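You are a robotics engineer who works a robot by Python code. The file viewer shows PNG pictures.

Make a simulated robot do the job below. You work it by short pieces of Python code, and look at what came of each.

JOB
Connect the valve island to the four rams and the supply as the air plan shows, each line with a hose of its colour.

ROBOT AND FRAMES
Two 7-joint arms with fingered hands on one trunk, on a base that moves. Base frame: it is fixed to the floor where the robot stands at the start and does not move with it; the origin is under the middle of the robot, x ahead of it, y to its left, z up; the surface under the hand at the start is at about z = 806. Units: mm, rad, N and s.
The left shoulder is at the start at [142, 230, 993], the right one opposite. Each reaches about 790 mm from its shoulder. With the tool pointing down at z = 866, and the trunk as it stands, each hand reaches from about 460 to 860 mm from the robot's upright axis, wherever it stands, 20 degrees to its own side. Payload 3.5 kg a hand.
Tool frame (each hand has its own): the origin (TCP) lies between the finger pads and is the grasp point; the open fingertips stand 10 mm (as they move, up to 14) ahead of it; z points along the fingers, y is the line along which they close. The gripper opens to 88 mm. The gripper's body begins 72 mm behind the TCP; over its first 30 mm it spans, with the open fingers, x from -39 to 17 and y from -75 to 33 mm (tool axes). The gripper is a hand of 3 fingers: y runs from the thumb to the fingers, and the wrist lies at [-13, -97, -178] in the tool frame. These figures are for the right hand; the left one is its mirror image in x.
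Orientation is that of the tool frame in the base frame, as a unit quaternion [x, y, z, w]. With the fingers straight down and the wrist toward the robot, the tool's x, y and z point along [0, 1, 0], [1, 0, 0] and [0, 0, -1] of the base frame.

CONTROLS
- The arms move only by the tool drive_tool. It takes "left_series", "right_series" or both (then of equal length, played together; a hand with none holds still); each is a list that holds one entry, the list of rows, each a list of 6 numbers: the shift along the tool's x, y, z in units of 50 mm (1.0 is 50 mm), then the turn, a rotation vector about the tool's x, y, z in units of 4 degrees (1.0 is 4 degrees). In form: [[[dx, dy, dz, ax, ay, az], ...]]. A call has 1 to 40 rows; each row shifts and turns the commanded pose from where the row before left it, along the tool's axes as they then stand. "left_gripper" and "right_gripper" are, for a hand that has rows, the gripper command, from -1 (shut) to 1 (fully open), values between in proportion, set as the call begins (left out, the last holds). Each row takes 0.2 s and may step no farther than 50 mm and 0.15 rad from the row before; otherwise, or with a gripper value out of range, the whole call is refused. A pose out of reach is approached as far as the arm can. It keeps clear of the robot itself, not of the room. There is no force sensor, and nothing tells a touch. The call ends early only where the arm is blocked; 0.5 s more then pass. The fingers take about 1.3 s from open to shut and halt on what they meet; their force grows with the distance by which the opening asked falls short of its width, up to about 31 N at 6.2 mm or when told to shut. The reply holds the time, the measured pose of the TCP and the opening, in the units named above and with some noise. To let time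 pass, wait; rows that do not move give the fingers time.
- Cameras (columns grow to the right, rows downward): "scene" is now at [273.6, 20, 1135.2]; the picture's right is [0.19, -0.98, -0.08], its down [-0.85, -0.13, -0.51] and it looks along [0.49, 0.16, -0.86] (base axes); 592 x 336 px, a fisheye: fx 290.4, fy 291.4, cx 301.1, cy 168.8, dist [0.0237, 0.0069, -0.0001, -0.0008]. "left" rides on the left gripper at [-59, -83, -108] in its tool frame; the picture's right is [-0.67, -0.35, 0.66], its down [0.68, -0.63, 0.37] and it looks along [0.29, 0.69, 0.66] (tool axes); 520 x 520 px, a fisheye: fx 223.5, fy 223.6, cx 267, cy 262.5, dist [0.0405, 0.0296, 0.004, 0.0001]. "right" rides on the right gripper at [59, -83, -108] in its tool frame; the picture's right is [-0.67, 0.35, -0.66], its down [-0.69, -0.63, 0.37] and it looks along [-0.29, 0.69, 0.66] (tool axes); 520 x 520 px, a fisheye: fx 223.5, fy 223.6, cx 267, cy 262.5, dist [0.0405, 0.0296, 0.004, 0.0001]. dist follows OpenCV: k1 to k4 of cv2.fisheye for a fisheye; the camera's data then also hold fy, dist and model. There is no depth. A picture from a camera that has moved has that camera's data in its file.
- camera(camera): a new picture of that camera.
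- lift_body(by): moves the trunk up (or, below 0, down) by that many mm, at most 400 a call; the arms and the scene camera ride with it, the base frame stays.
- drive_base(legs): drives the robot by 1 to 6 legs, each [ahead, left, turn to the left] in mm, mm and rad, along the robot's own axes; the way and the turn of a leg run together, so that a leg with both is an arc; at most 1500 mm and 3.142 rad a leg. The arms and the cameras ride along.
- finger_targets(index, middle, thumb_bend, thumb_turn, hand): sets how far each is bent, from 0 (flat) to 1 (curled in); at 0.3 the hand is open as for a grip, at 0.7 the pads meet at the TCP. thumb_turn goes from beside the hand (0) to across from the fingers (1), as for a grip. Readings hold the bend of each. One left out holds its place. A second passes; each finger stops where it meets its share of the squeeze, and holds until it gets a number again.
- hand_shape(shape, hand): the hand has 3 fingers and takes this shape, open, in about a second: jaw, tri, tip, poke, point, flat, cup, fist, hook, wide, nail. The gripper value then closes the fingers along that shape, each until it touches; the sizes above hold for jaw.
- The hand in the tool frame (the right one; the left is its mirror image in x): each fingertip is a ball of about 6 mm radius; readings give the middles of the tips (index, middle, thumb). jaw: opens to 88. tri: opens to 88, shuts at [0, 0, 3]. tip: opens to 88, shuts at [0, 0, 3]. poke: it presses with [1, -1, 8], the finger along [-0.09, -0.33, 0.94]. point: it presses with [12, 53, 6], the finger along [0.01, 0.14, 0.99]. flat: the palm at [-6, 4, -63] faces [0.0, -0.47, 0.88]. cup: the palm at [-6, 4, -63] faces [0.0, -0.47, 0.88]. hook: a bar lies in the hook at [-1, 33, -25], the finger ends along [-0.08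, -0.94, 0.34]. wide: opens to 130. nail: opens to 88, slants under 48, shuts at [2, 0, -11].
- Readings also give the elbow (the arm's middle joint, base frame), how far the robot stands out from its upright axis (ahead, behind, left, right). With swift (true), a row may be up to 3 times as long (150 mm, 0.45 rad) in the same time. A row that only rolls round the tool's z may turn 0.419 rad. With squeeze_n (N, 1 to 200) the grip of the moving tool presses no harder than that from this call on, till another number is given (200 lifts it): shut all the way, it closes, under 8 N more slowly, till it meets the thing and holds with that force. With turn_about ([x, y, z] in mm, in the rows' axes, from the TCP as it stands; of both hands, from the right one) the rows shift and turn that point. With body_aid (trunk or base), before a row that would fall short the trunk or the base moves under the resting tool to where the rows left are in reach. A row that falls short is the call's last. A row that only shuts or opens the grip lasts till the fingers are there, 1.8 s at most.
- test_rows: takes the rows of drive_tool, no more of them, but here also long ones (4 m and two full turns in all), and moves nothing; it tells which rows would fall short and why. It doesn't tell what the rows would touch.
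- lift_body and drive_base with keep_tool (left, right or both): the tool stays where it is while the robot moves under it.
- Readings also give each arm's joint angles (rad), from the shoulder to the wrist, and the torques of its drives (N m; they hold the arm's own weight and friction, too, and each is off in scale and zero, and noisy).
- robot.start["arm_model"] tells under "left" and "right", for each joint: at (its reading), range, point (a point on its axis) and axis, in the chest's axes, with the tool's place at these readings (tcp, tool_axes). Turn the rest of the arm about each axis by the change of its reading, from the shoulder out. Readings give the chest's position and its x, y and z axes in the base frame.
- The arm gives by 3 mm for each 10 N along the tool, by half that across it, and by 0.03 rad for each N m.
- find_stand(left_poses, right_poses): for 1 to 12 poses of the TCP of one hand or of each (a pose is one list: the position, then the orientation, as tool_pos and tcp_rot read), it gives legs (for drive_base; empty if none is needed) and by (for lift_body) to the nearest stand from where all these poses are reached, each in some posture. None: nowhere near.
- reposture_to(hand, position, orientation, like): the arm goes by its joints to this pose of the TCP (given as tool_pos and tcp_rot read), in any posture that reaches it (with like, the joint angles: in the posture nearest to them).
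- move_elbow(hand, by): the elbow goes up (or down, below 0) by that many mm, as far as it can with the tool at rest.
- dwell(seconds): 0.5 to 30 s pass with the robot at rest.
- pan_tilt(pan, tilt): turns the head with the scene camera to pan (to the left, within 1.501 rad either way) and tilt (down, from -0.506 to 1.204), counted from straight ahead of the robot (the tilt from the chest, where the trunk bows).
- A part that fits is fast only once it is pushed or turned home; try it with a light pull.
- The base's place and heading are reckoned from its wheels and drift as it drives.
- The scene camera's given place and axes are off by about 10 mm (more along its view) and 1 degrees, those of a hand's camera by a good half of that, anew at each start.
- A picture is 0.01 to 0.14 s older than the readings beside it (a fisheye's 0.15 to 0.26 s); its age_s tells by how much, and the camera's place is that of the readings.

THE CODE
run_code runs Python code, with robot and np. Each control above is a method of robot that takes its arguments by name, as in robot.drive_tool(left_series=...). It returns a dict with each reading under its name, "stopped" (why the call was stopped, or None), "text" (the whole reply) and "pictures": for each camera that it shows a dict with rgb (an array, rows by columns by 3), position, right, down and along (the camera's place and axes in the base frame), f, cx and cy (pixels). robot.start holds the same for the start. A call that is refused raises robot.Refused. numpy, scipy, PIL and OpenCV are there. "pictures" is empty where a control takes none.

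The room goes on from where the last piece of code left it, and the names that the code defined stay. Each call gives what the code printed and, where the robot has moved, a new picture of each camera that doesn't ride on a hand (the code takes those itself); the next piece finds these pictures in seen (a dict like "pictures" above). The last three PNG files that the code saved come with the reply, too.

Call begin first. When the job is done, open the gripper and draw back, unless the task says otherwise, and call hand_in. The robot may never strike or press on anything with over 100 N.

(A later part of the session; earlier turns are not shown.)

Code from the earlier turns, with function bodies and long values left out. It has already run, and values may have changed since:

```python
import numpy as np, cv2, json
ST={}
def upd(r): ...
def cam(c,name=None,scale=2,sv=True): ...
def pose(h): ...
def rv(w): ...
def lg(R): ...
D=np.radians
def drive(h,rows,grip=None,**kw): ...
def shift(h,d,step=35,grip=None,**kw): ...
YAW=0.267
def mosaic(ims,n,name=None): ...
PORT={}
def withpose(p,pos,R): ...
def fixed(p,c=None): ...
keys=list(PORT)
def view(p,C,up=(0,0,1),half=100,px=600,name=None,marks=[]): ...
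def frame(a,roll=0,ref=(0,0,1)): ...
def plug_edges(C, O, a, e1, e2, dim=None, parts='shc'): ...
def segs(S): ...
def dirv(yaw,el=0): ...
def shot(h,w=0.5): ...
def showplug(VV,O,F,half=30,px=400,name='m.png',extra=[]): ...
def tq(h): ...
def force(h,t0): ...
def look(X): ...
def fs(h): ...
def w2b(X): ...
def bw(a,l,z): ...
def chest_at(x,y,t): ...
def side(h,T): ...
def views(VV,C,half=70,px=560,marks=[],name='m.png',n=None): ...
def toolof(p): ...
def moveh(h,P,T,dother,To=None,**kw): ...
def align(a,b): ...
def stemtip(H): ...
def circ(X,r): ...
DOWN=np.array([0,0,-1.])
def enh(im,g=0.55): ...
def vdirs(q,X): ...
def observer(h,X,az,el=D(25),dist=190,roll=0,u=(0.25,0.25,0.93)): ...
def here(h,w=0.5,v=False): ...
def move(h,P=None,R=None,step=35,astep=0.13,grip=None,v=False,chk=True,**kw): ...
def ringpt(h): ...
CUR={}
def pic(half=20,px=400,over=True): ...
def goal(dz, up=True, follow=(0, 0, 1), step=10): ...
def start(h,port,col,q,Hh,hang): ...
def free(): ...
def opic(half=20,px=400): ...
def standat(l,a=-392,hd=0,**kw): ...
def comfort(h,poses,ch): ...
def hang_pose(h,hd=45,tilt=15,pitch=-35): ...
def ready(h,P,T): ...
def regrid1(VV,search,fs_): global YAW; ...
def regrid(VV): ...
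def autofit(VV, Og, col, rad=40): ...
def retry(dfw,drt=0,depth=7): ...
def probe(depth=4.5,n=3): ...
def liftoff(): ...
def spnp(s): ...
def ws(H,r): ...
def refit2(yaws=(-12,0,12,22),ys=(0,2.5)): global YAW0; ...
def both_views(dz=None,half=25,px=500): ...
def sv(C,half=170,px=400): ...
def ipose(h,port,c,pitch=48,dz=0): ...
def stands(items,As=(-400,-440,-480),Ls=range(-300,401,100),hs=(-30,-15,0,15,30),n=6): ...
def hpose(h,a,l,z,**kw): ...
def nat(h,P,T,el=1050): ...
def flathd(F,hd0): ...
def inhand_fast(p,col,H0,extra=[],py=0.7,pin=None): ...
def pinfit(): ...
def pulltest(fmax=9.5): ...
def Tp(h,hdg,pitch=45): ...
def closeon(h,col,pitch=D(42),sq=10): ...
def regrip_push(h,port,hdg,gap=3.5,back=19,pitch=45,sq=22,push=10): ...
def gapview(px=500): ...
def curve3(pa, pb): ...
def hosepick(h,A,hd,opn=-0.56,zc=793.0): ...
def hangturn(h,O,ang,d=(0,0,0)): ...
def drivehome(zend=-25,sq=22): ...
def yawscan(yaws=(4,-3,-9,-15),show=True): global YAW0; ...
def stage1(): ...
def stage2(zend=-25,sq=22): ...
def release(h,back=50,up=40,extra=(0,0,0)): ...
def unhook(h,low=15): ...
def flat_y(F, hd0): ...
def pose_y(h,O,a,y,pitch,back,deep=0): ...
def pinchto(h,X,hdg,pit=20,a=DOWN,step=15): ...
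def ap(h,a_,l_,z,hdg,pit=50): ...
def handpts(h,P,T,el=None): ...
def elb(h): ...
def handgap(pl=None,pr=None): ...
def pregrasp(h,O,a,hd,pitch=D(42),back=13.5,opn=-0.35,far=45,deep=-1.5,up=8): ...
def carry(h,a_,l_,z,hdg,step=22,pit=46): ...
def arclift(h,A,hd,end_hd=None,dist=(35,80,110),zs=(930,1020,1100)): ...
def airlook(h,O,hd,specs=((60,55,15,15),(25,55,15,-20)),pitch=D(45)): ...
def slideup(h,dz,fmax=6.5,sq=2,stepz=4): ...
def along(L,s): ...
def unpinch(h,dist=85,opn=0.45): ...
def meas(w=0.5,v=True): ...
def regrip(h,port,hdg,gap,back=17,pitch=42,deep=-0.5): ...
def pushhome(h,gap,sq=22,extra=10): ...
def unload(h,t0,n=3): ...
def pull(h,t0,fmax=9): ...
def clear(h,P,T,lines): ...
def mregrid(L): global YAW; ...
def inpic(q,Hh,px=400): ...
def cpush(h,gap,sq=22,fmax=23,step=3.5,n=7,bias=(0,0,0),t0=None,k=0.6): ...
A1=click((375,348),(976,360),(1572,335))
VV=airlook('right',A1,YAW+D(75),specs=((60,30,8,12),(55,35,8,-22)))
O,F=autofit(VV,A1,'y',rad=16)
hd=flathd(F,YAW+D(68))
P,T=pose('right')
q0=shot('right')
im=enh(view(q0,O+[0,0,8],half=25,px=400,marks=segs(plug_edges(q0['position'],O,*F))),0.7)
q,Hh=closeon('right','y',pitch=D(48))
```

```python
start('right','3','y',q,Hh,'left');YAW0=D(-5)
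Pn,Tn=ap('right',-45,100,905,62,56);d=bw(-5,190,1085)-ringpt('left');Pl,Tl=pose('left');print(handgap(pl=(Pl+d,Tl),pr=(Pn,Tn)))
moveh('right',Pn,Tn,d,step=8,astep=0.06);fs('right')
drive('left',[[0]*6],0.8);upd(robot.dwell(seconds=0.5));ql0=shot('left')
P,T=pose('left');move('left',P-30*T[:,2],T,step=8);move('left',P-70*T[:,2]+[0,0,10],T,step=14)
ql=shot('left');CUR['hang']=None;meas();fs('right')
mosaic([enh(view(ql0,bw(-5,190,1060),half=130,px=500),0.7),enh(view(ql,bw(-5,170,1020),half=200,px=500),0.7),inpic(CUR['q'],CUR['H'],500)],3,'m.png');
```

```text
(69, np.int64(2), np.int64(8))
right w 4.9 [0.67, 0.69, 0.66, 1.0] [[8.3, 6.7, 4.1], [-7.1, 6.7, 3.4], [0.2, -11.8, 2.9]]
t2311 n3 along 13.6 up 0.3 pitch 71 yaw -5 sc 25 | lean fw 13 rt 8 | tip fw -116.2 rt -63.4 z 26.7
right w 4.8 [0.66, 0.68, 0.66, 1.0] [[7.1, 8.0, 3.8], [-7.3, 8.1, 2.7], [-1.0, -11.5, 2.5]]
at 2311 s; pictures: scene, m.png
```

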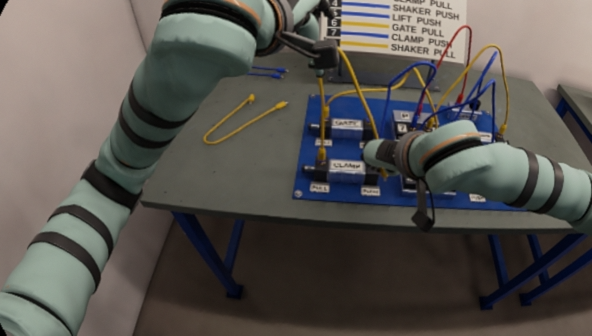

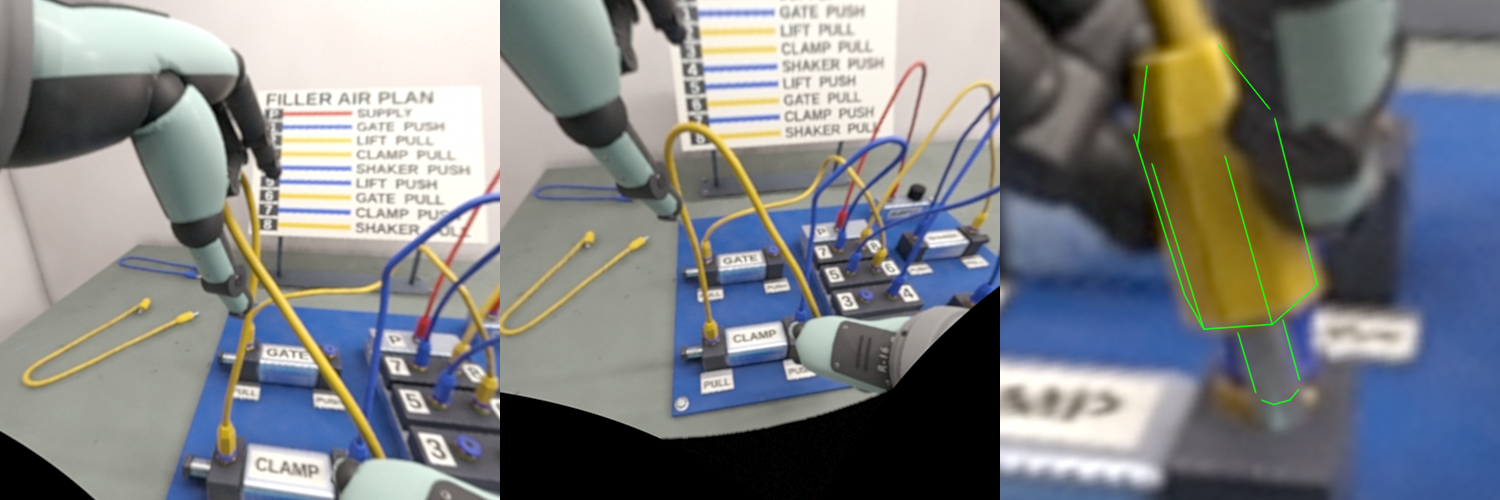

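```python
CLarch=[(20,214,860),(15,215,1000),(5,170,1090),(0,80,1030),(50,0,890)]
for al in((-590,20),(-600,60),(-590,100)):
    b=bw(*al,0);ch=chest_at(b[0],b[1],YAW);print(al,comfort('right',[ipose('right','3',168,pitch=66),ipose('right','3',168,dz=40,pitch=66)],ch)[0])
    for az,el,dist in[(-48,22,330),(-58,20,330),(-66,20,340),(-40,25,330)]:
        Po,To=observer('left',PORT['3']+[0,0,8],YAW+D(az),D(el),dist)
        print('  ',az,el,dist,np.round(w2b(Po)[:2]),round(Po[2]),clear('left',Po,To,[CLarch]),'%.2f'%comfort('left',[(Po,To)],ch)[0],handgap(pl=(Po,To),pr=ipose('right','3',168,pitch=66))[0])
```

```text
(-590, 20) 0
   -48 22 330 [ -8. 195.] 1016 [-1] 0.33 141
   -58 20 330 [ 24. 207.] 1010 [-3] 1.48 142
   -66 20 340 [ 49. 217.] 1013 [23] 1.17 151
   -40 25 330 [-29. 180.] 1025 [18] 0.55 132
(-600, 60) 0
   -48 22 330 [ -8. 195.] 1016 [-1] 0.21 141
   -58 20 330 [ 24. 207.] 1010 [-3] 1.67 142
   -66 20 340 [ 49. 217.] 1013 [23] 1.22 151
   -40 25 330 [-29. 180.] 1025 [18] 0.48 132
(-590, 100) 0
   -48 22 330 [ -8. 195.] 1016 [-1] 0.25 141
   -58 20 330 [ 24. 207.] 1010 [-3] 0.43 142
   -66 20 340 [ 49. 217.] 1013 [23] 1.35 151
   -40 25 330 [-29. 180.] 1025 [18] 0.54 132
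at 2311 s; pictures: none, as the robot has not moved
```

```python
Po,To=observer('left',PORT['3']+[0,0,8],YAW+D(-56),D(19),400);print(w2b(Po),Po[2],clear('left',Po,To,[CLarch]))
P,T=pose('left');move('left',bw(-90,330,1160),T)
nat('left',Po+110*dirv(YAW+np.pi/2)+[0,0,40],To)
standat(85,a=-590,keep_tool='right');print(ST['stopped']);fs('right')
move('left',Po,To)
ql=shot('left');qr=shot('right')
views([qr,ql],bw(40,20,860),half=130,px=800,marks=[circ(PORT[k],5) for k in keys])
```

```text
[-21.8 262.5   0. ] 1028.976748047672 [43]
nat err 0.0004 [ 0.7  1.3 -0.4  2.1  1.2 -0.1  0.1]
left like [0.67, 1.3, -0.38, 2.06, 1.23, -0.12, 0.09] got [0.653, 1.304, -0.356, 2.082, 1.183, -0.126, 0.148] [ 258.3  390.5 1068.6]
base [-201.7, -44.1, 0.283] want [-207.88, -43.18, 0.28]
None
right w 4.7 [0.66, 0.69, 0.66, 1.0] [[7.1, 8.0, 3.8], [-7.3, 8.1, 2.7], [-0.4, -10.5, 2.0]]
at 2320 s; pictures: scene, m.png
```

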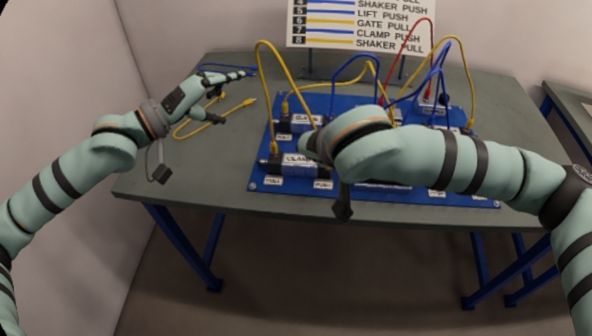

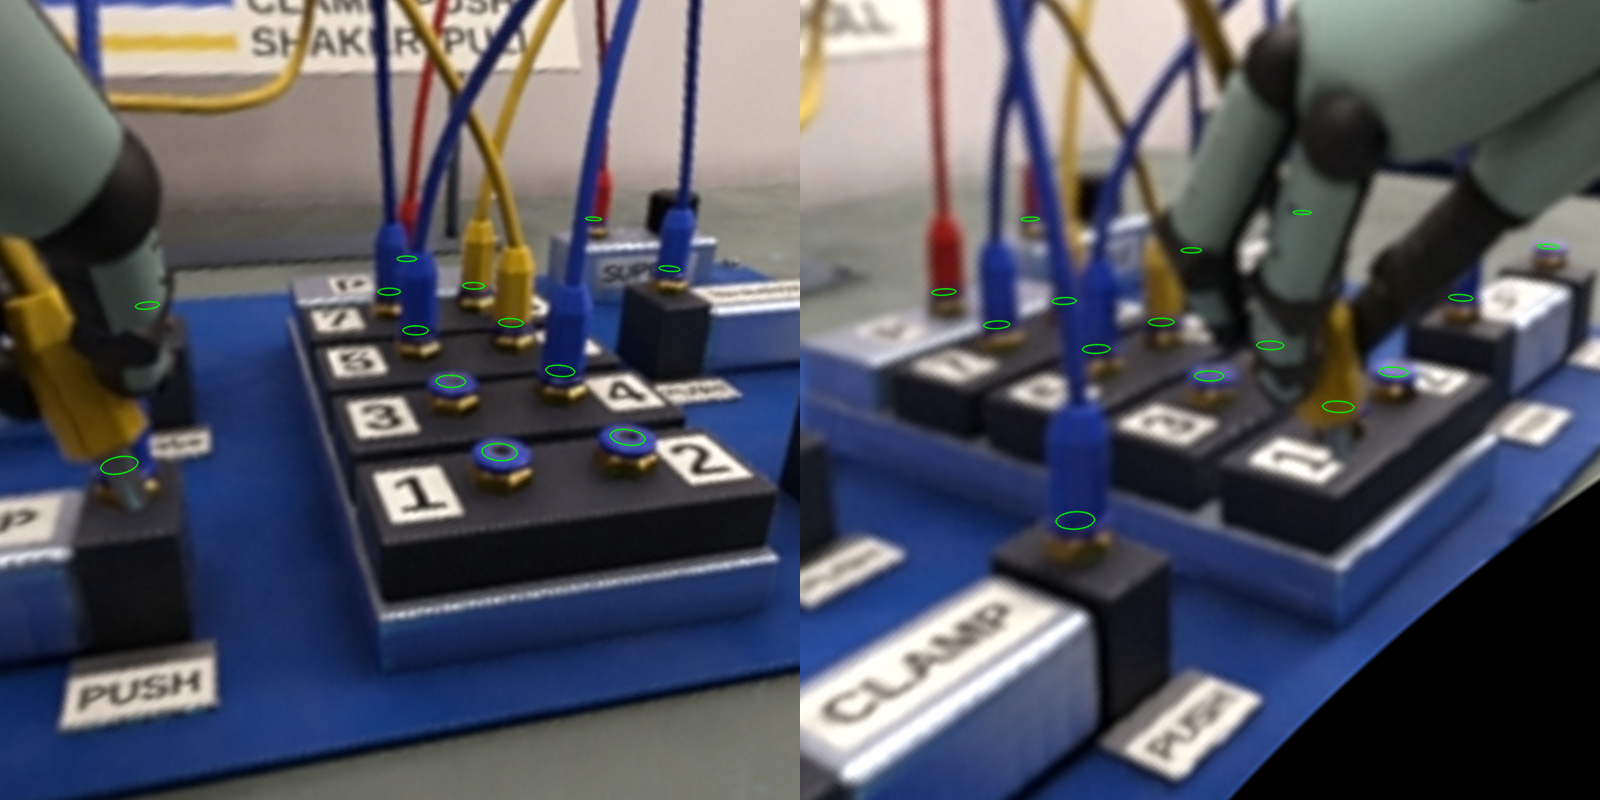

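```python
carry('right',-58,45,905,55,pit=60,step=12)
carry('right',-20,8,903,50,pit=62,step=12);meas()
carry('right',42,3,897,48,pit=64,step=10)
CUR['obs']=True;meas();refit2(yaws=(-12,-5,2));meas();fs('right')
mosaic(both_views(dz=18,half=32)+[enh(view(CUR['r'],bw(40,60,950),half=170,px=500),0.7)],3,'m.png');
```

```text
t2324 n2 along 14.5 up 0.3 pitch 74 yaw -5 sc 20 | lean fw 6 rt 12 | tip fw -70.1 rt -1.2 z 23.5
t2326 n4 along 12.5 up 1.9 pitch 72 yaw -13 sc 46 | lean fw -2 rt 15 | tip fw -15.1 rt 1.8 z 19.8
along 12.6 up 1.6 y -2.4 pitch 72 yaw -14 sc 46.8
along 12.6 up 1.6 y -2.5 pitch 71 yaw -14 sc 46.5
along 12.7 up 1.5 y -2.4 pitch 71 yaw -13 sc 45.9
along 12.7 up 1.6 y -2.5 pitch 71 yaw -13 sc 45.9
t2327 n4 along 12.6 up 1.7 pitch 72 yaw -14 sc 46 | lean fw -4 rt 15 | tip fw -15.8 rt 2.3 z 19.7
right w 4.8 [0.66, 0.7, 0.66, 1.0] [[8.2, 7.4, 4.6], [-6.7, 7.3, 2.2], [-2.4, -9.5, 1.7]]
at 2327 s; pictures: scene, m.png
```

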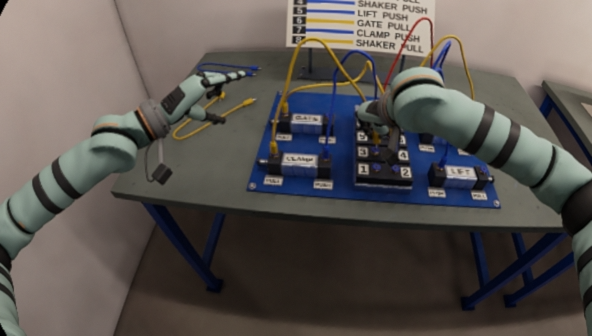

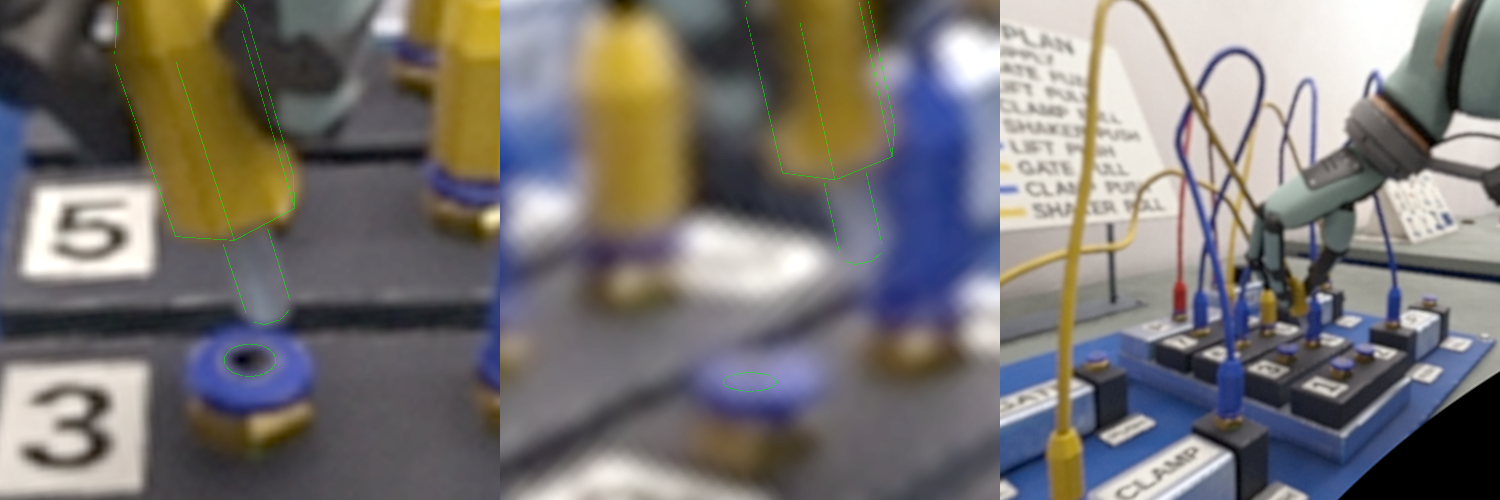

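```python
CUR['leanfix']=False
goal(14,step=6);meas();goal(8,step=6);meas();refit2(yaws=(-20,-12));meas();fs('right')
mosaic(both_views(dz=14,half=28)+[enh(view(CUR['r'],bw(50,10,930),half=80,px=500),0.7)],3,'m.png');
```

```text
t2329 n3 along 12.0 up 2.4 pitch 66 yaw -14 sc 48 | lean fw -3 rt -4 | tip fw -2.0 rt -3.1 z 14.5
t2330 n3 along 10.9 up 3.0 pitch 73 yaw -14 sc 50 | lean fw 5 rt 5 | tip fw 1.6 rt 1.6 z 8.6
along 11.0 up 3.1 y -2.7 pitch 74 yaw -13 sc 50.4
along 11.0 up 3.1 y -2.6 pitch 73 yaw -14 sc 50.1
along 11.0 up 3.1 y -2.7 pitch 74 yaw -14 sc 50.0
along 11.4 up 3.9 y -1.7 pitch 70 yaw 0 sc 41.8
t2331 n3 along 11.0 up 3.1 pitch 74 yaw -14 sc 50 | lean fw 5 rt 5 | tip fw 1.6 rt 1.7 z 8.6
right w 4.8 [0.66, 0.7, 0.66, 1.0] [[8.2, 7.4, 4.6], [-6.7, 7.3, 2.2], [-2.9, -10.2, 1.8]]
at 2331 s; pictures: scene, m.png
```

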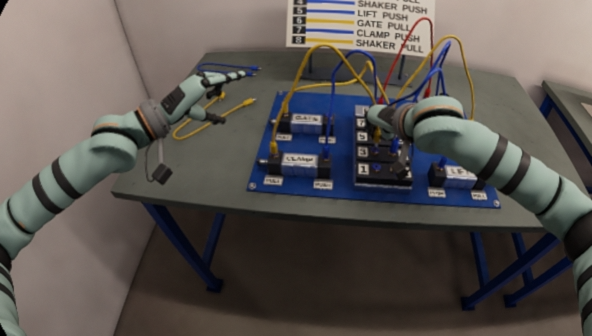

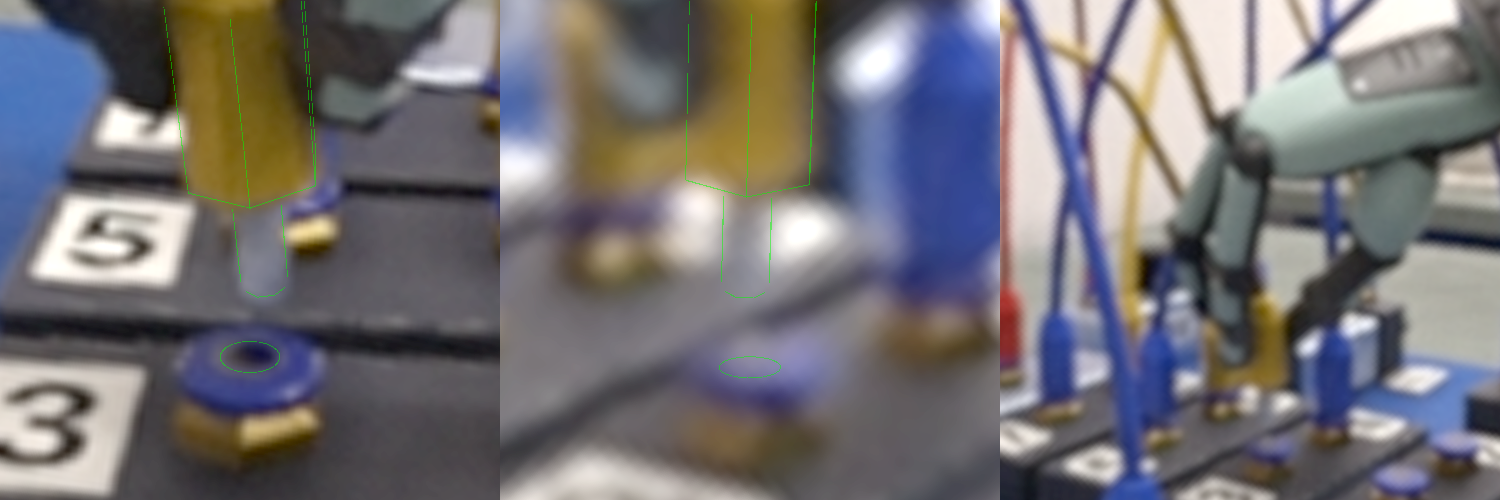

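```python
c=CUR;P,T=toolof(c['q']);P0,T0=pose('right');tt=stemtip(c['H']);dR=rv(0.5*lg(align(T@c['H']['F'][0],DOWN)))
move('right',P0+PORT['3']+[0,0,4]-dR@T@tt-P,dR@T0,step=6,astep=0.06);meas();CUR['far']=False
ims=probe(depth=6,n=0);mosaic(ims,4,'m.png');fs('right')
```

```text
t2332 n3 along 11.2 up 2.9 pitch 72 yaw -16 sc 47 | lean fw 0 rt 3 | tip fw -0.9 rt 0.4 z 4.4
t2334 n-2 along 11.2 up 2.1 pitch 76 yaw -14 sc 42 | lean fw 5 rt 5 | tip fw 3.5 rt -0.3 z 0.9
probe: hand z -0.1 F [ -2.1  -1.1 -11.1]
right w 5.3 [0.66, 0.7, 0.66, 1.0] [[8.2, 7.4, 4.6], [-6.7, 7.3, 2.2], [-4.0, -8.7, 0.5]]
at 2334 s; pictures: scene, m.png
```

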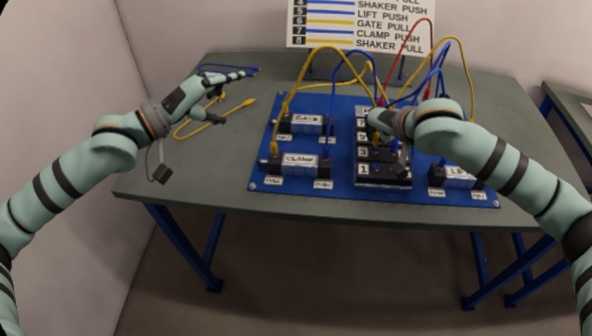

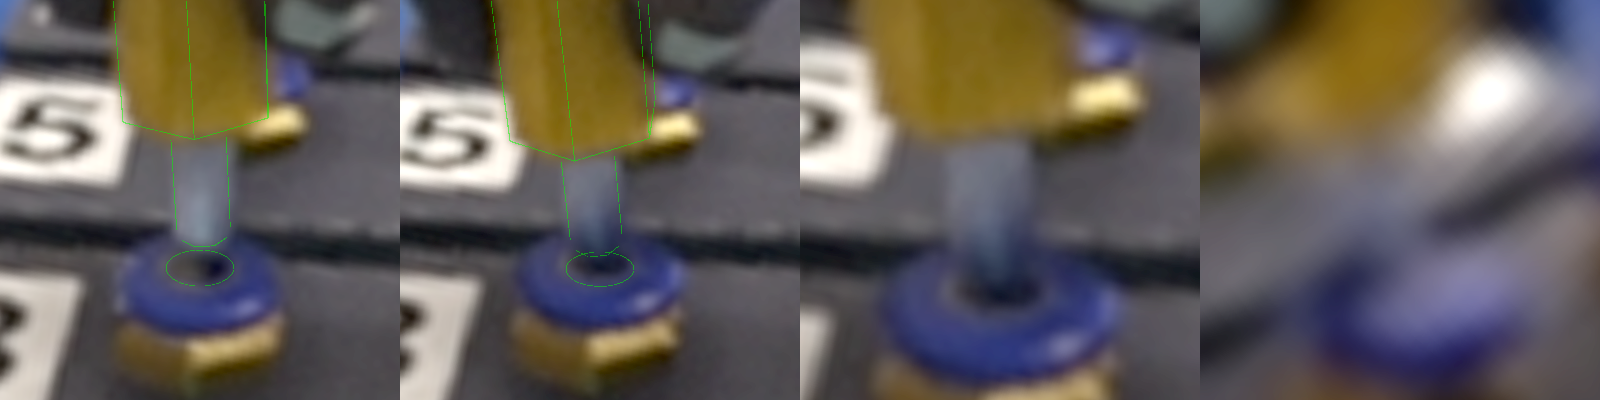

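```python
shift('right',[0,0,8.0],step=8);shift('right',-3*CUR['fw']);meas();print(force('right',CUR['t0']));fs('right')
mosaic(both_views(dz=10,half=22)+[enh(view(CUR['r'],bw(50,-10,890),half=50,px=500),0.7)],3,'m.png');
```

```text
t2335 n-2 along 12.5 up 1.6 pitch 78 yaw -17 sc 43 | lean fw 3 rt 8 | tip fw -0.2 rt 3.4 z 1.6
[-0.4 -0.2  0.1]
right w 4.9 [0.66, 0.7, 0.66, 1.0] [[8.2, 7.4, 4.6], [-6.7, 7.3, 2.2], [-2.7, -9.4, 0.8]]
at 2335 s; pictures: scene, m.png
```

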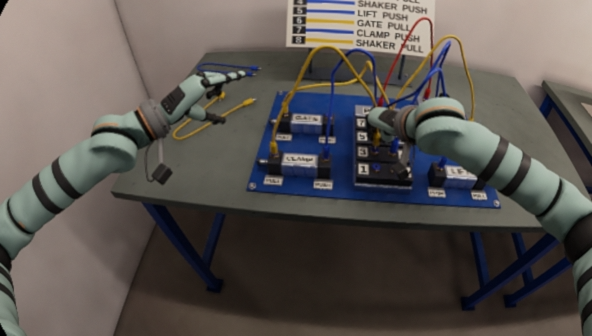

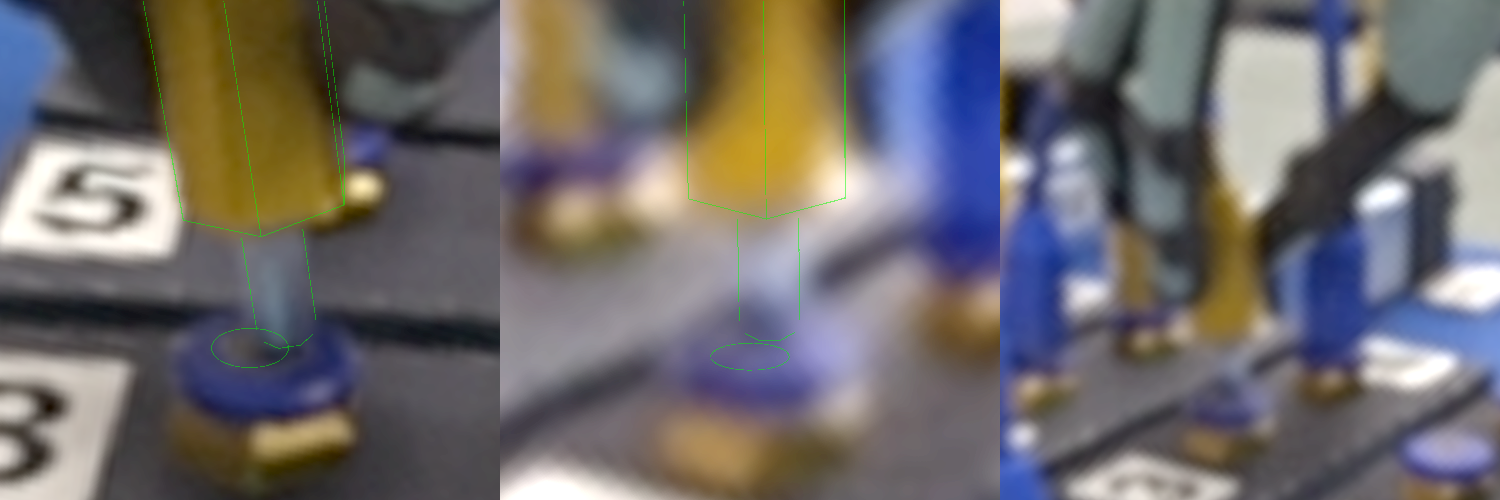

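```python
c=CUR;P,T=toolof(c['q']);P0,T0=pose('right');tt=stemtip(c['H']);dR=rv(0.7*lg(align(T@c['H']['F'][0],DOWN)))
move('right',P0+T@tt-dR@T@tt-1.2*c['rt']+[0,0,2.5],dR@T0,step=6,astep=0.06);c['far']=True;meas();fs('right')
mosaic(both_views(dz=10,half=22),2,'m.png');
```

```text
t2337 n3 along 12.2 up 1.7 pitch 75 yaw -17 sc 46 | lean fw -1 rt -0 | tip fw -1.2 rt 0.4 z 4.7
right w 4.9 [0.66, 0.7, 0.66, 1.0] [[8.2, 7.4, 4.6], [-6.7, 7.3, 2.2], [-2.7, -9.4, 0.8]]
at 2337 s; pictures: scene, m.png
```

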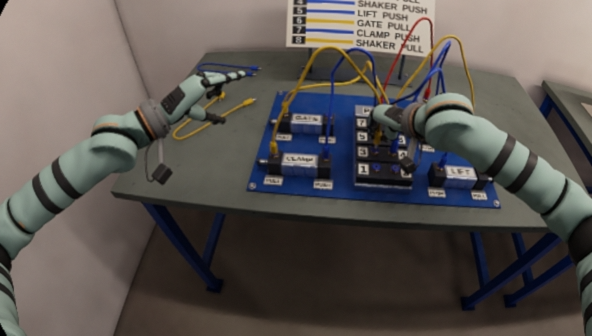

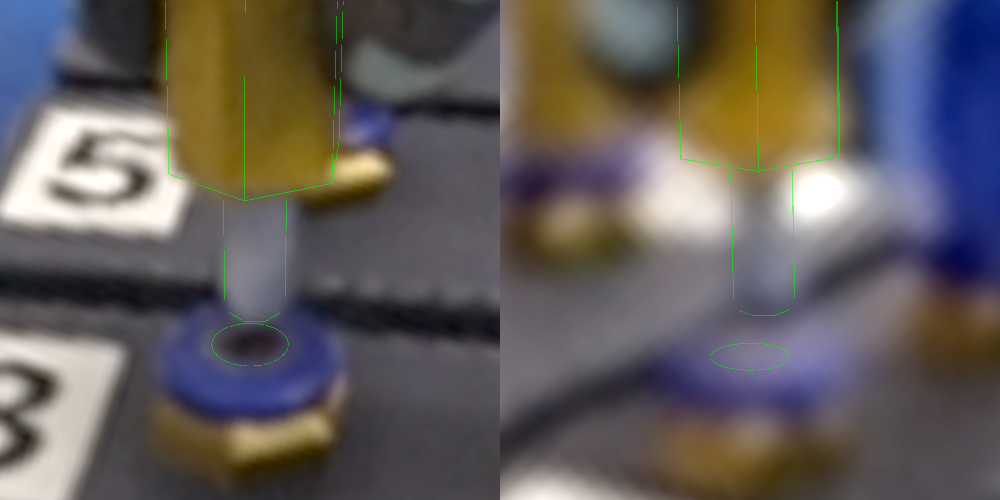

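```python
CUR['t0']=tq('right');z0=pose('right')[0][2];CUR['z0']=z0-4.7
shift('right',[0,0,-3.0],step=2);CUR['far']=False;e=meas();im0=pic()
cor=-((e@c['fw']+1.0)*c['fw']+(e@c['rt'])*c['rt']);print(cor)
if np.linalg.norm(cor)>0.8:shift('right',cor)
shift('right',[0,0,-7],step=2.2);meas();print('hz',pose('right')[0][2]-CUR['z0'],force('right',CUR['t0']));CUR['zc']=-5.3
mosaic([im0,pic(),pic(14,over=False),opic(14)],4,'m.png');
```

```text
t2338 n-2 along 11.5 up 1.8 pitch 76 yaw -17 sc 44 | lean fw -0 rt 0 | tip fw -1.5 rt -1.6 z 2.6
[ 1.2 -1.3 -0. ]
t2340 n-2 along 11.6 up 1.3 pitch 80 yaw -16 sc 41 | lean fw 3 rt 3 | tip fw 1.6 rt 1.7 z -0.1
hz -0.7999999999999545 [-2.5 -2.3 -8.3]
at 2340 s; pictures: scene, m.png
```

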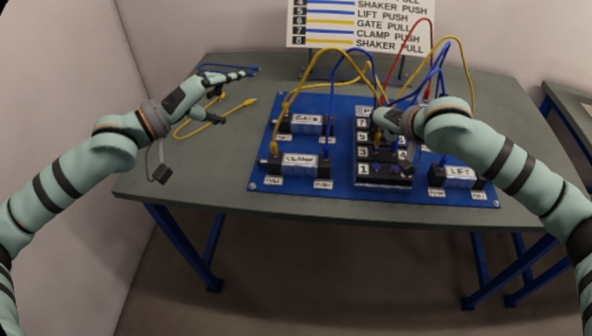

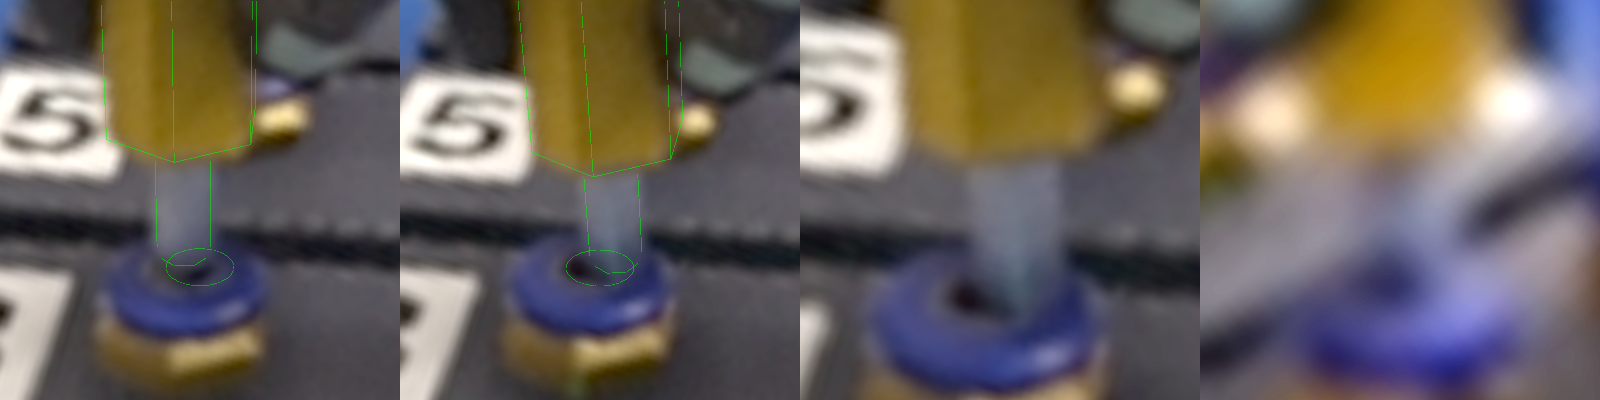

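```python
shift('right',[0,0,7.5],step=8);shift('right',-2.2*c['rt']);c['far']=True;meas();fs('right')
mosaic(both_views(dz=10,half=22),2,'m.png');
```

```text
t2342 n2 along 10.3 up 1.8 pitch 77 yaw -17 sc 46 | lean fw 0 rt 2 | tip fw -1.1 rt 0.3 z 3.5
right w 4.9 [0.66, 0.7, 0.66, 1.0] [[10.3, 6.6, 3.7], [-6.7, 7.3, 2.2], [-4.0, -8.4, 1.4]]
at 2342 s; pictures: scene, m.png
```

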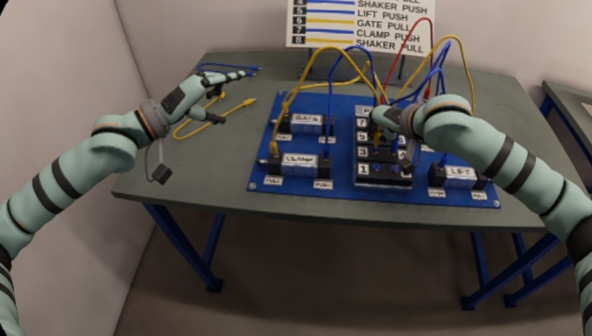

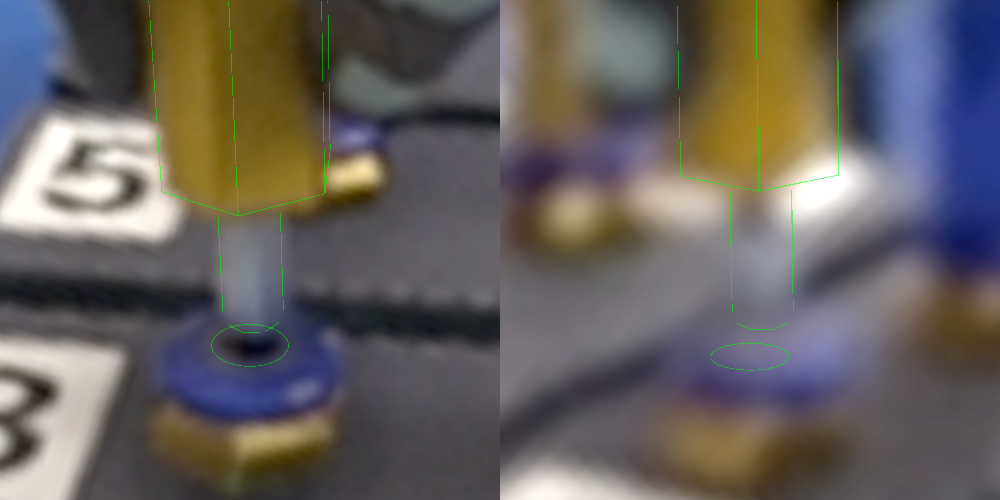

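```python
CUR['t0']=tq('right');z0=pose('right')[0][2];CUR['z0']=z0-3.5;CUR['far']=False
shift('right',[0,0,-9],step=2.0);meas();print('hz',pose('right')[0][2]-CUR['z0'],force('right',CUR['t0']));CUR['zc']=-5.5
mosaic([pic(),pic(14,over=False),opic(14)],3,'m.png');
```

```text
t2344 n-2 along 10.4 up 1.8 pitch 81 yaw -12 sc 42 | lean fw 6 rt 1 | tip fw 2.4 rt -1.3 z -2.8
hz -2.800000000000068 [ 0.1 -0.2 -5.2]
at 2344 s; pictures: scene, m.png
```

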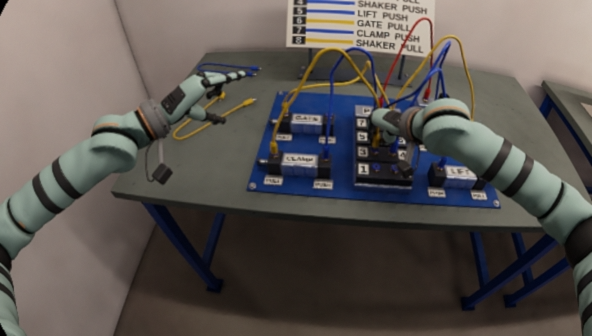

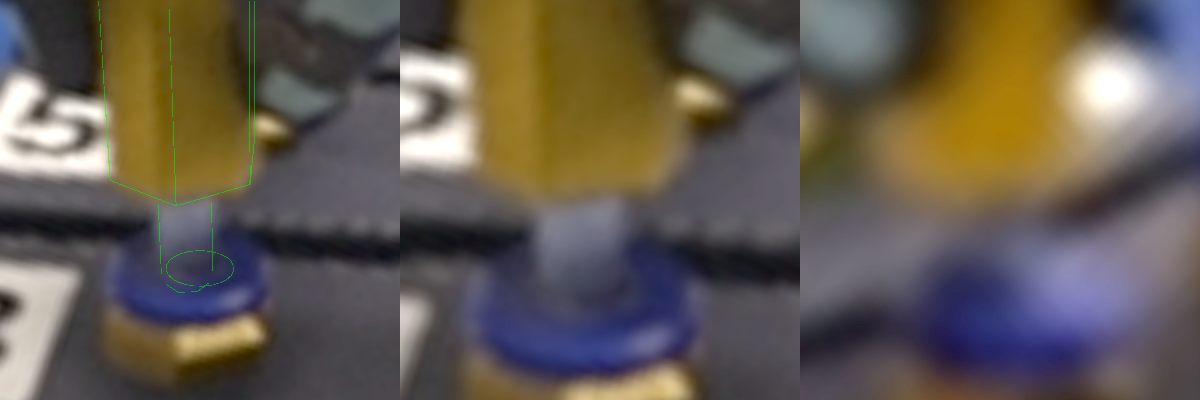

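```python
cpush('right',11,sq=12,fmax=12,step=2.5,n=4,t0=CUR['t0'])
meas(v=False);pinfit();mosaic([pic(),pic(over=False),opic(20)],3,'m.png');
```

```text
dz -2.3 exy [-1.  -2.3] F [ 1.3  1.1 -8.5] right w 2.5 [0.64, 0.7, 0.67, 1.0] [[8.0, 8.2, 5.0], [-9.1, 6.7, 1.4], [-3.9, -5.9, 0.8]]
dz -3.4 exy [-0.8 -2.3] F [ 1.2  1.5 -9.7] right w 2.4 [0.64, 0.7, 0.67, 1.0] [[8.0, 8.2, 5.0], [-9.1, 6.7, 1.4], [-3.9, -8.4, 0.3]]
dz -4.3 exy [-0.8 -1.5] F [  0.9   2.2 -12.9] right w 2.5 [0.64, 0.7, 0.67, 1.0] [[8.0, 8.2, 5.0], [-9.1, 6.7, 1.4], [-5.5, -7.0, 1.3]]
unloaded [ 2.7  3.4 -3.5]
pin: along 11.1 up 2.8 y -2.1 pitch 79 yaw -17 sc 42 | lean fw 2 rt 3 | face z 7.3
at 2347 s; pictures: scene, m.png
```

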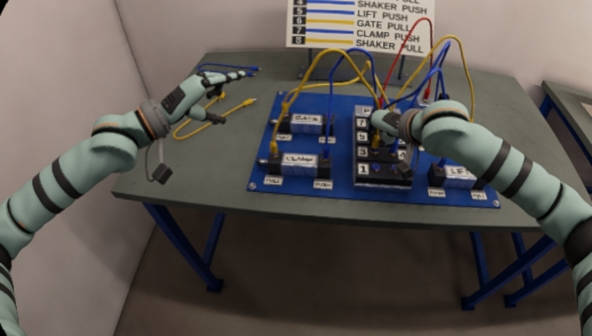

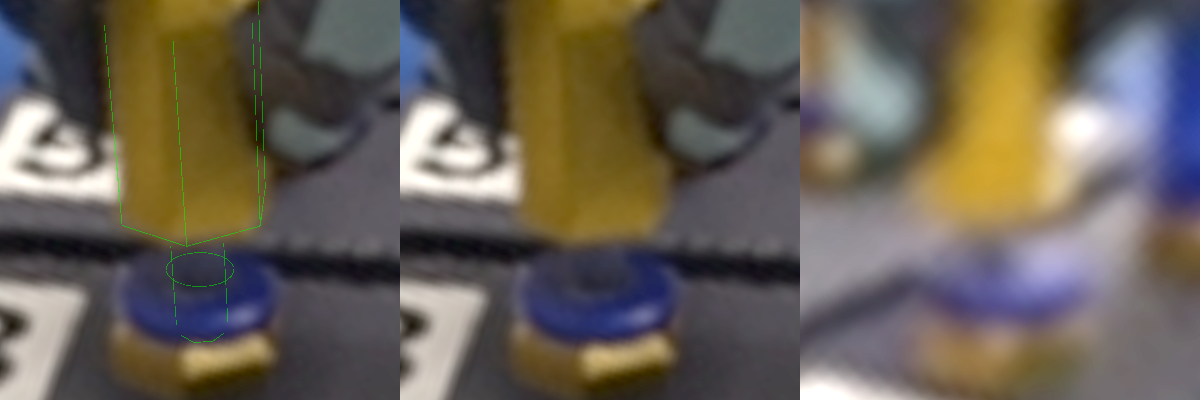

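```python
look(PORT['3']+[0,0,50]);s=shot('scene')
mosaic([enh(view(CUR['q'],PORT['3']+[0,0,45],half=60,px=600),0.6),enh(view(CUR['r'],PORT['3']+[0,0,60],half=75,px=600),0.6),enh(view(s,PORT['3']+[0,0,60],half=90,px=600),0.7)],3,'m.png');
```

```text
at 2349 s; pictures: scene, m.png
```

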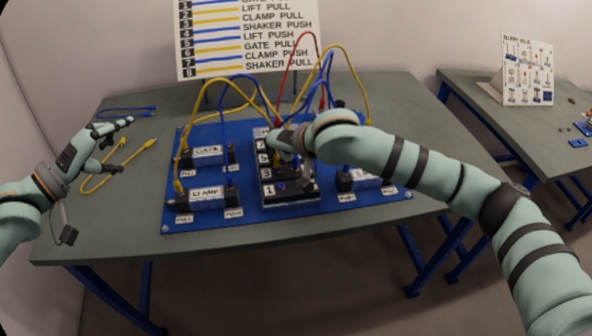

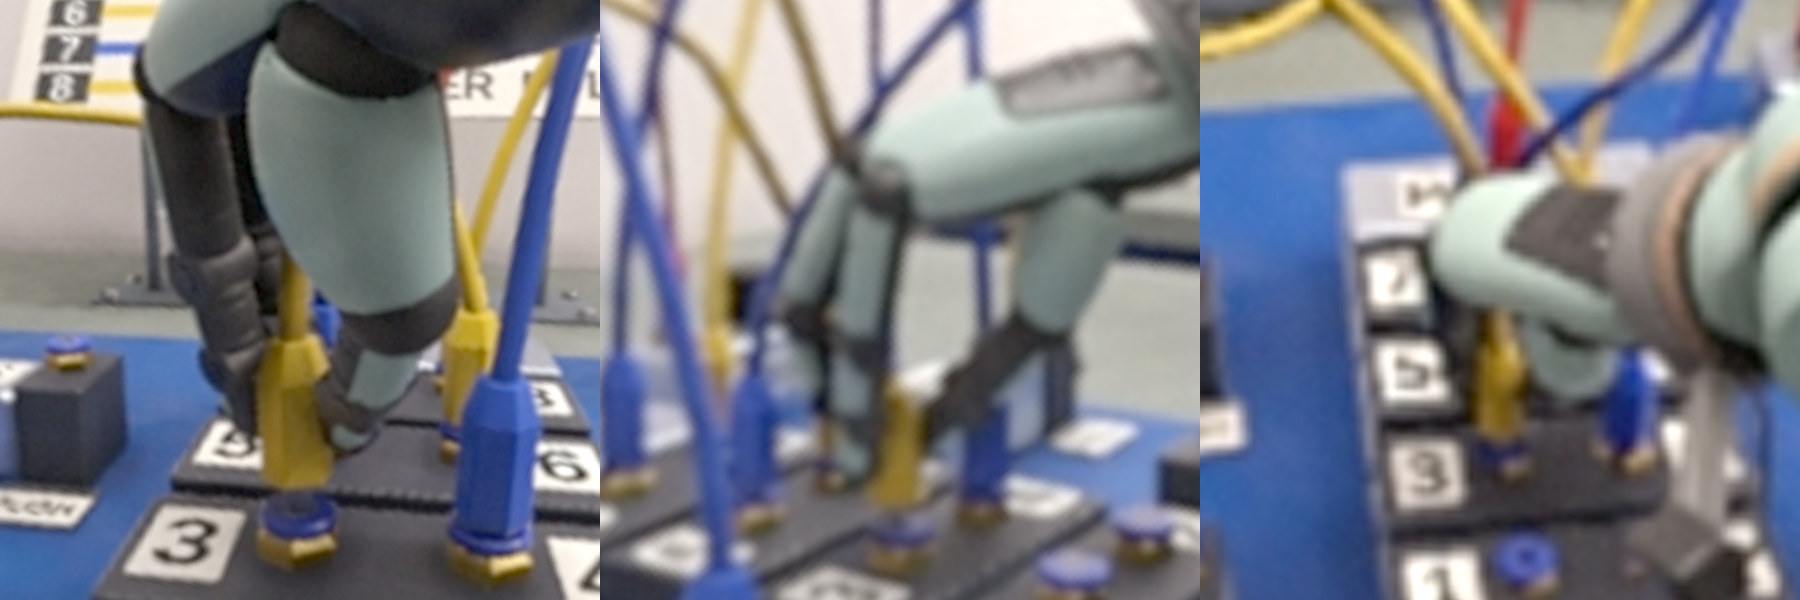

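```python
drive('right',[[0]*6],-0.42,squeeze_n=10);qa=shot('right')
X=PORT['3'];O=X+[0,0,7]
Pg,Tg=pose_y('right',O,DOWN,dirv(YAW+D(52)),D(46),14.5,-0.5)
move('right',Pg+2*side('right',Tg),Tg,step=5,astep=0.06);q,P=here('right');print(Pg-P,q['npnp']);r=withpose(fixed(cam('left')),*CUR['rpose'])
mosaic([enh(view(qa,O+[0,0,8],half=28,px=500),0.65)]+[enh(view(k,O+[0,0,8],half=28,px=500,marks=[circ(X,3.5)]+segs(plug_edges(k['position'],O,*frame(DOWN,0,(1,0,0)),parts='hc'))),0.65) for k in(q,r)],3,'m.png');
```

```text
[ 2.  -2.8  0.7] 2
at 2354 s; pictures: scene, m.png
```

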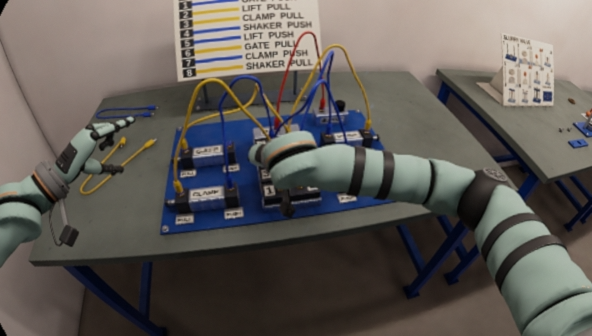

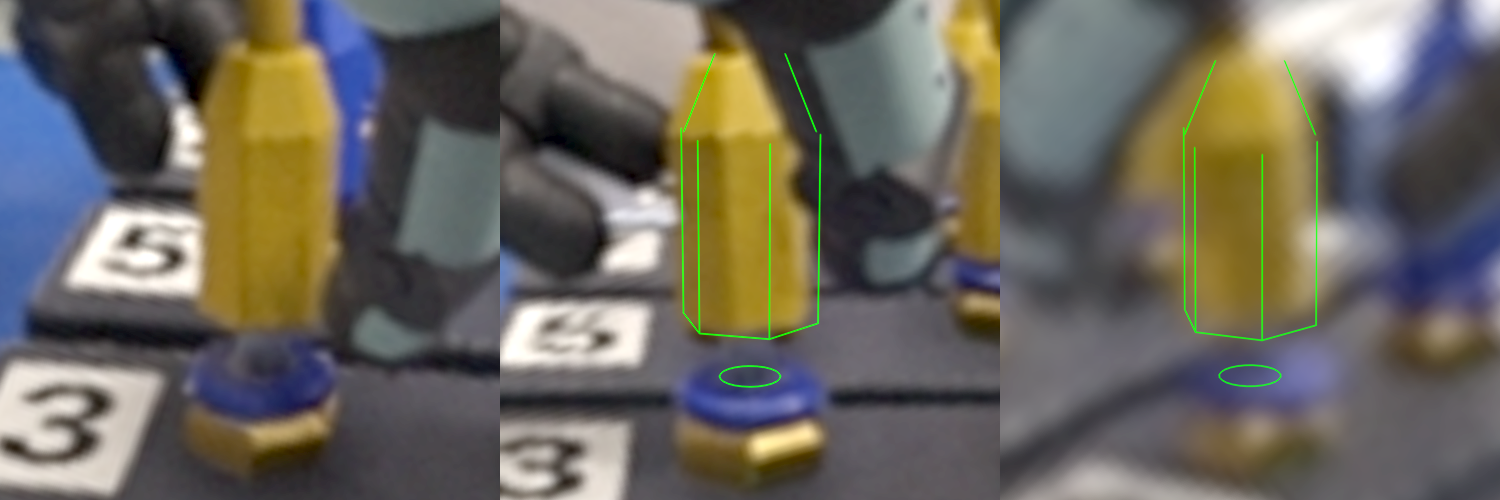

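```python
fw,rt=vdirs(q,X);shift('right',(Pg-P)*0.8-0.6*rt,step=4)
t0=tq('right');drive('right',[[0]*6],-1,squeeze_n=10);fs('right');print(force('right',t0))
q2=shot('right');r=shot('left')
mosaic([enh(view(k,O+[0,0,8],half=28,px=500),0.65) for k in (q2,r)],2,'m.png');
```

```text
right w 10.7 [0.66, 0.67, 0.65, 1.0] [[7.8, 11.1, 2.5], [-6.7, 10.6, 3.0], [-0.1, -12.0, 2.4]]
[-1.1 -0.8  0.7]
at 2357 s; pictures: scene, m.png
```

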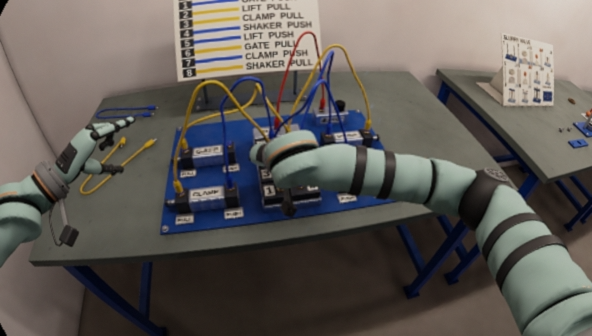

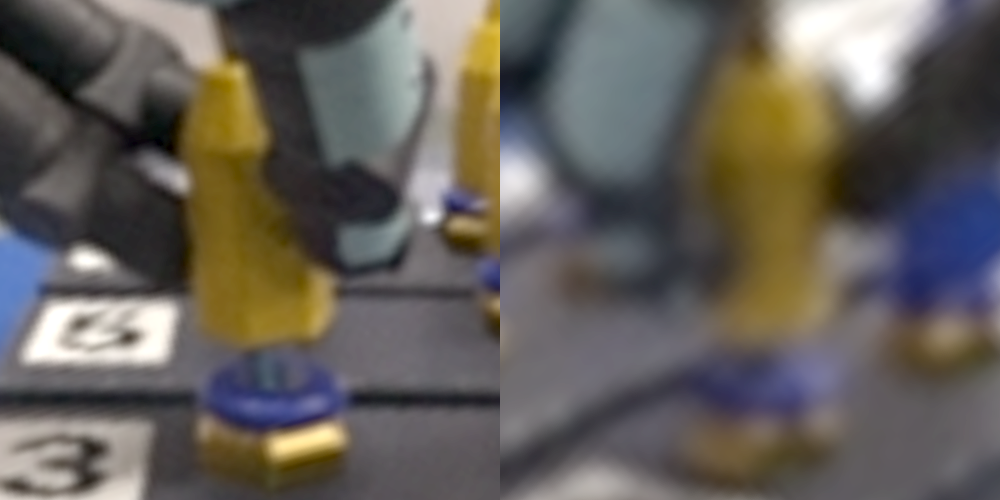

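```python
shift('right',1.3*rt,step=3)
cpush('right',7,sq=18,fmax=19,step=3,n=7,bias=0.3*rt)
q3=shot('right');r=shot('left')
mosaic([enh(view(k,X+[0,0,12],half=28,px=500),0.65) for k in (q3,r)],2,'m.png');
```

```text
dz -0.2 exy [ 2.  -0.1] F [-3.1 -1.4 -7.3] right w 7.8 [0.67, 0.69, 0.66, 1.0] [[8.4, 9.6, 3.1], [-6.1, 7.9, 2.8], [0.3, -10.4, 2.2]]
dz -1.4 exy [0.2 0.8] F [ -5.7  -2.7 -11.5] right w 7.9 [0.67, 0.69, 0.66, 1.0] [[7.0, 10.5, 3.8], [-7.8, 8.2, 3.0], [-1.1, -10.6, 2.3]]
dz -1.9 exy [0.2 0.5] F [ -3.   -0.9 -16.4] right w 8.0 [0.67, 0.69, 0.66, 1.0] [[5.4, 10.1, 2.1], [-7.8, 8.2, 3.6], [-2.1, -9.6, 2.5]]
dz -2.4 exy [ 0.4 -0.8] F [ -5.3  -2.4 -20.6] right w 8.1 [0.67, 0.68, 0.66, 1.0] [[5.4, 10.1, 2.1], [-6.8, 7.8, 3.2], [-2.1, -8.9, 1.7]]
unloaded [ 0.1  0.7 -3.2]
at 2363 s; pictures: scene, m.png
```

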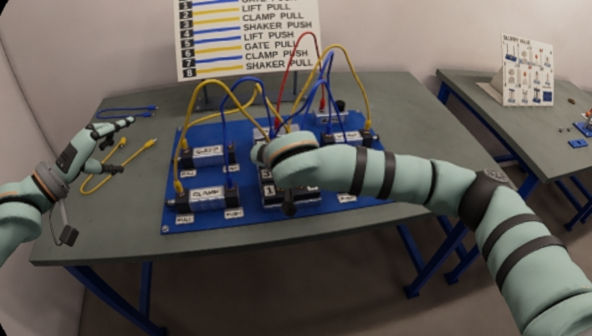

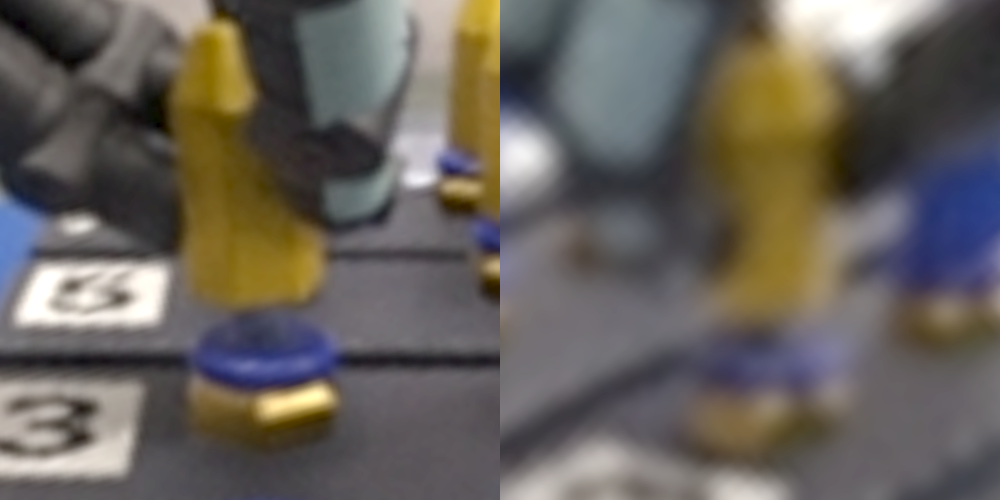

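```python
def path(h,ds,**kw):
    P0,T0=pose(h);rows=[];p=np.zeros(3)
    for d in ds:
        d=np.array(d,float);rows.append([*(T0.T@(d-p)/50),0.,0.,0.]);p=d
    return drive(h,[[float(x) for x in r] for r in rows],**kw)
def wiggle(h,dz,r=1.8,c=(0,0,0),pre=0):
    c=np.array(c,float);ds=[c+[0,0,-pre]]+[c+r*dirv(k*np.pi/3)+[0,0,-pre-dz*(k+1)/6] for k in range(6) for _ in(0,1)]+[c+[0,0,-pre-dz]]
    path(h,ds)
t0=CUR['t0'];P0,T0=pose('right');s_=side('right',T0)
wiggle('right',2,r=2.0,c=-2.0*s_,pre=5)
P=pose('right')[0];print(P-P0,force('right',t0));fs('right')
q3=shot('right');r=shot('left')
mosaic([enh(view(k,X+[0,0,12],half=28,px=500),0.65) for k in (q3,r)],2,'m.png');
```

```text
[ 2.2 -0.7 -4.4] [ -0.2  -2.6 -10.7]
right w 8.0 [0.67, 0.68, 0.65, 1.0] [[7.8, 9.7, 2.2], [-7.0, 8.0, 2.8], [-1.8, -9.1, 1.1]]
at 2367 s; pictures: scene, m.png
```

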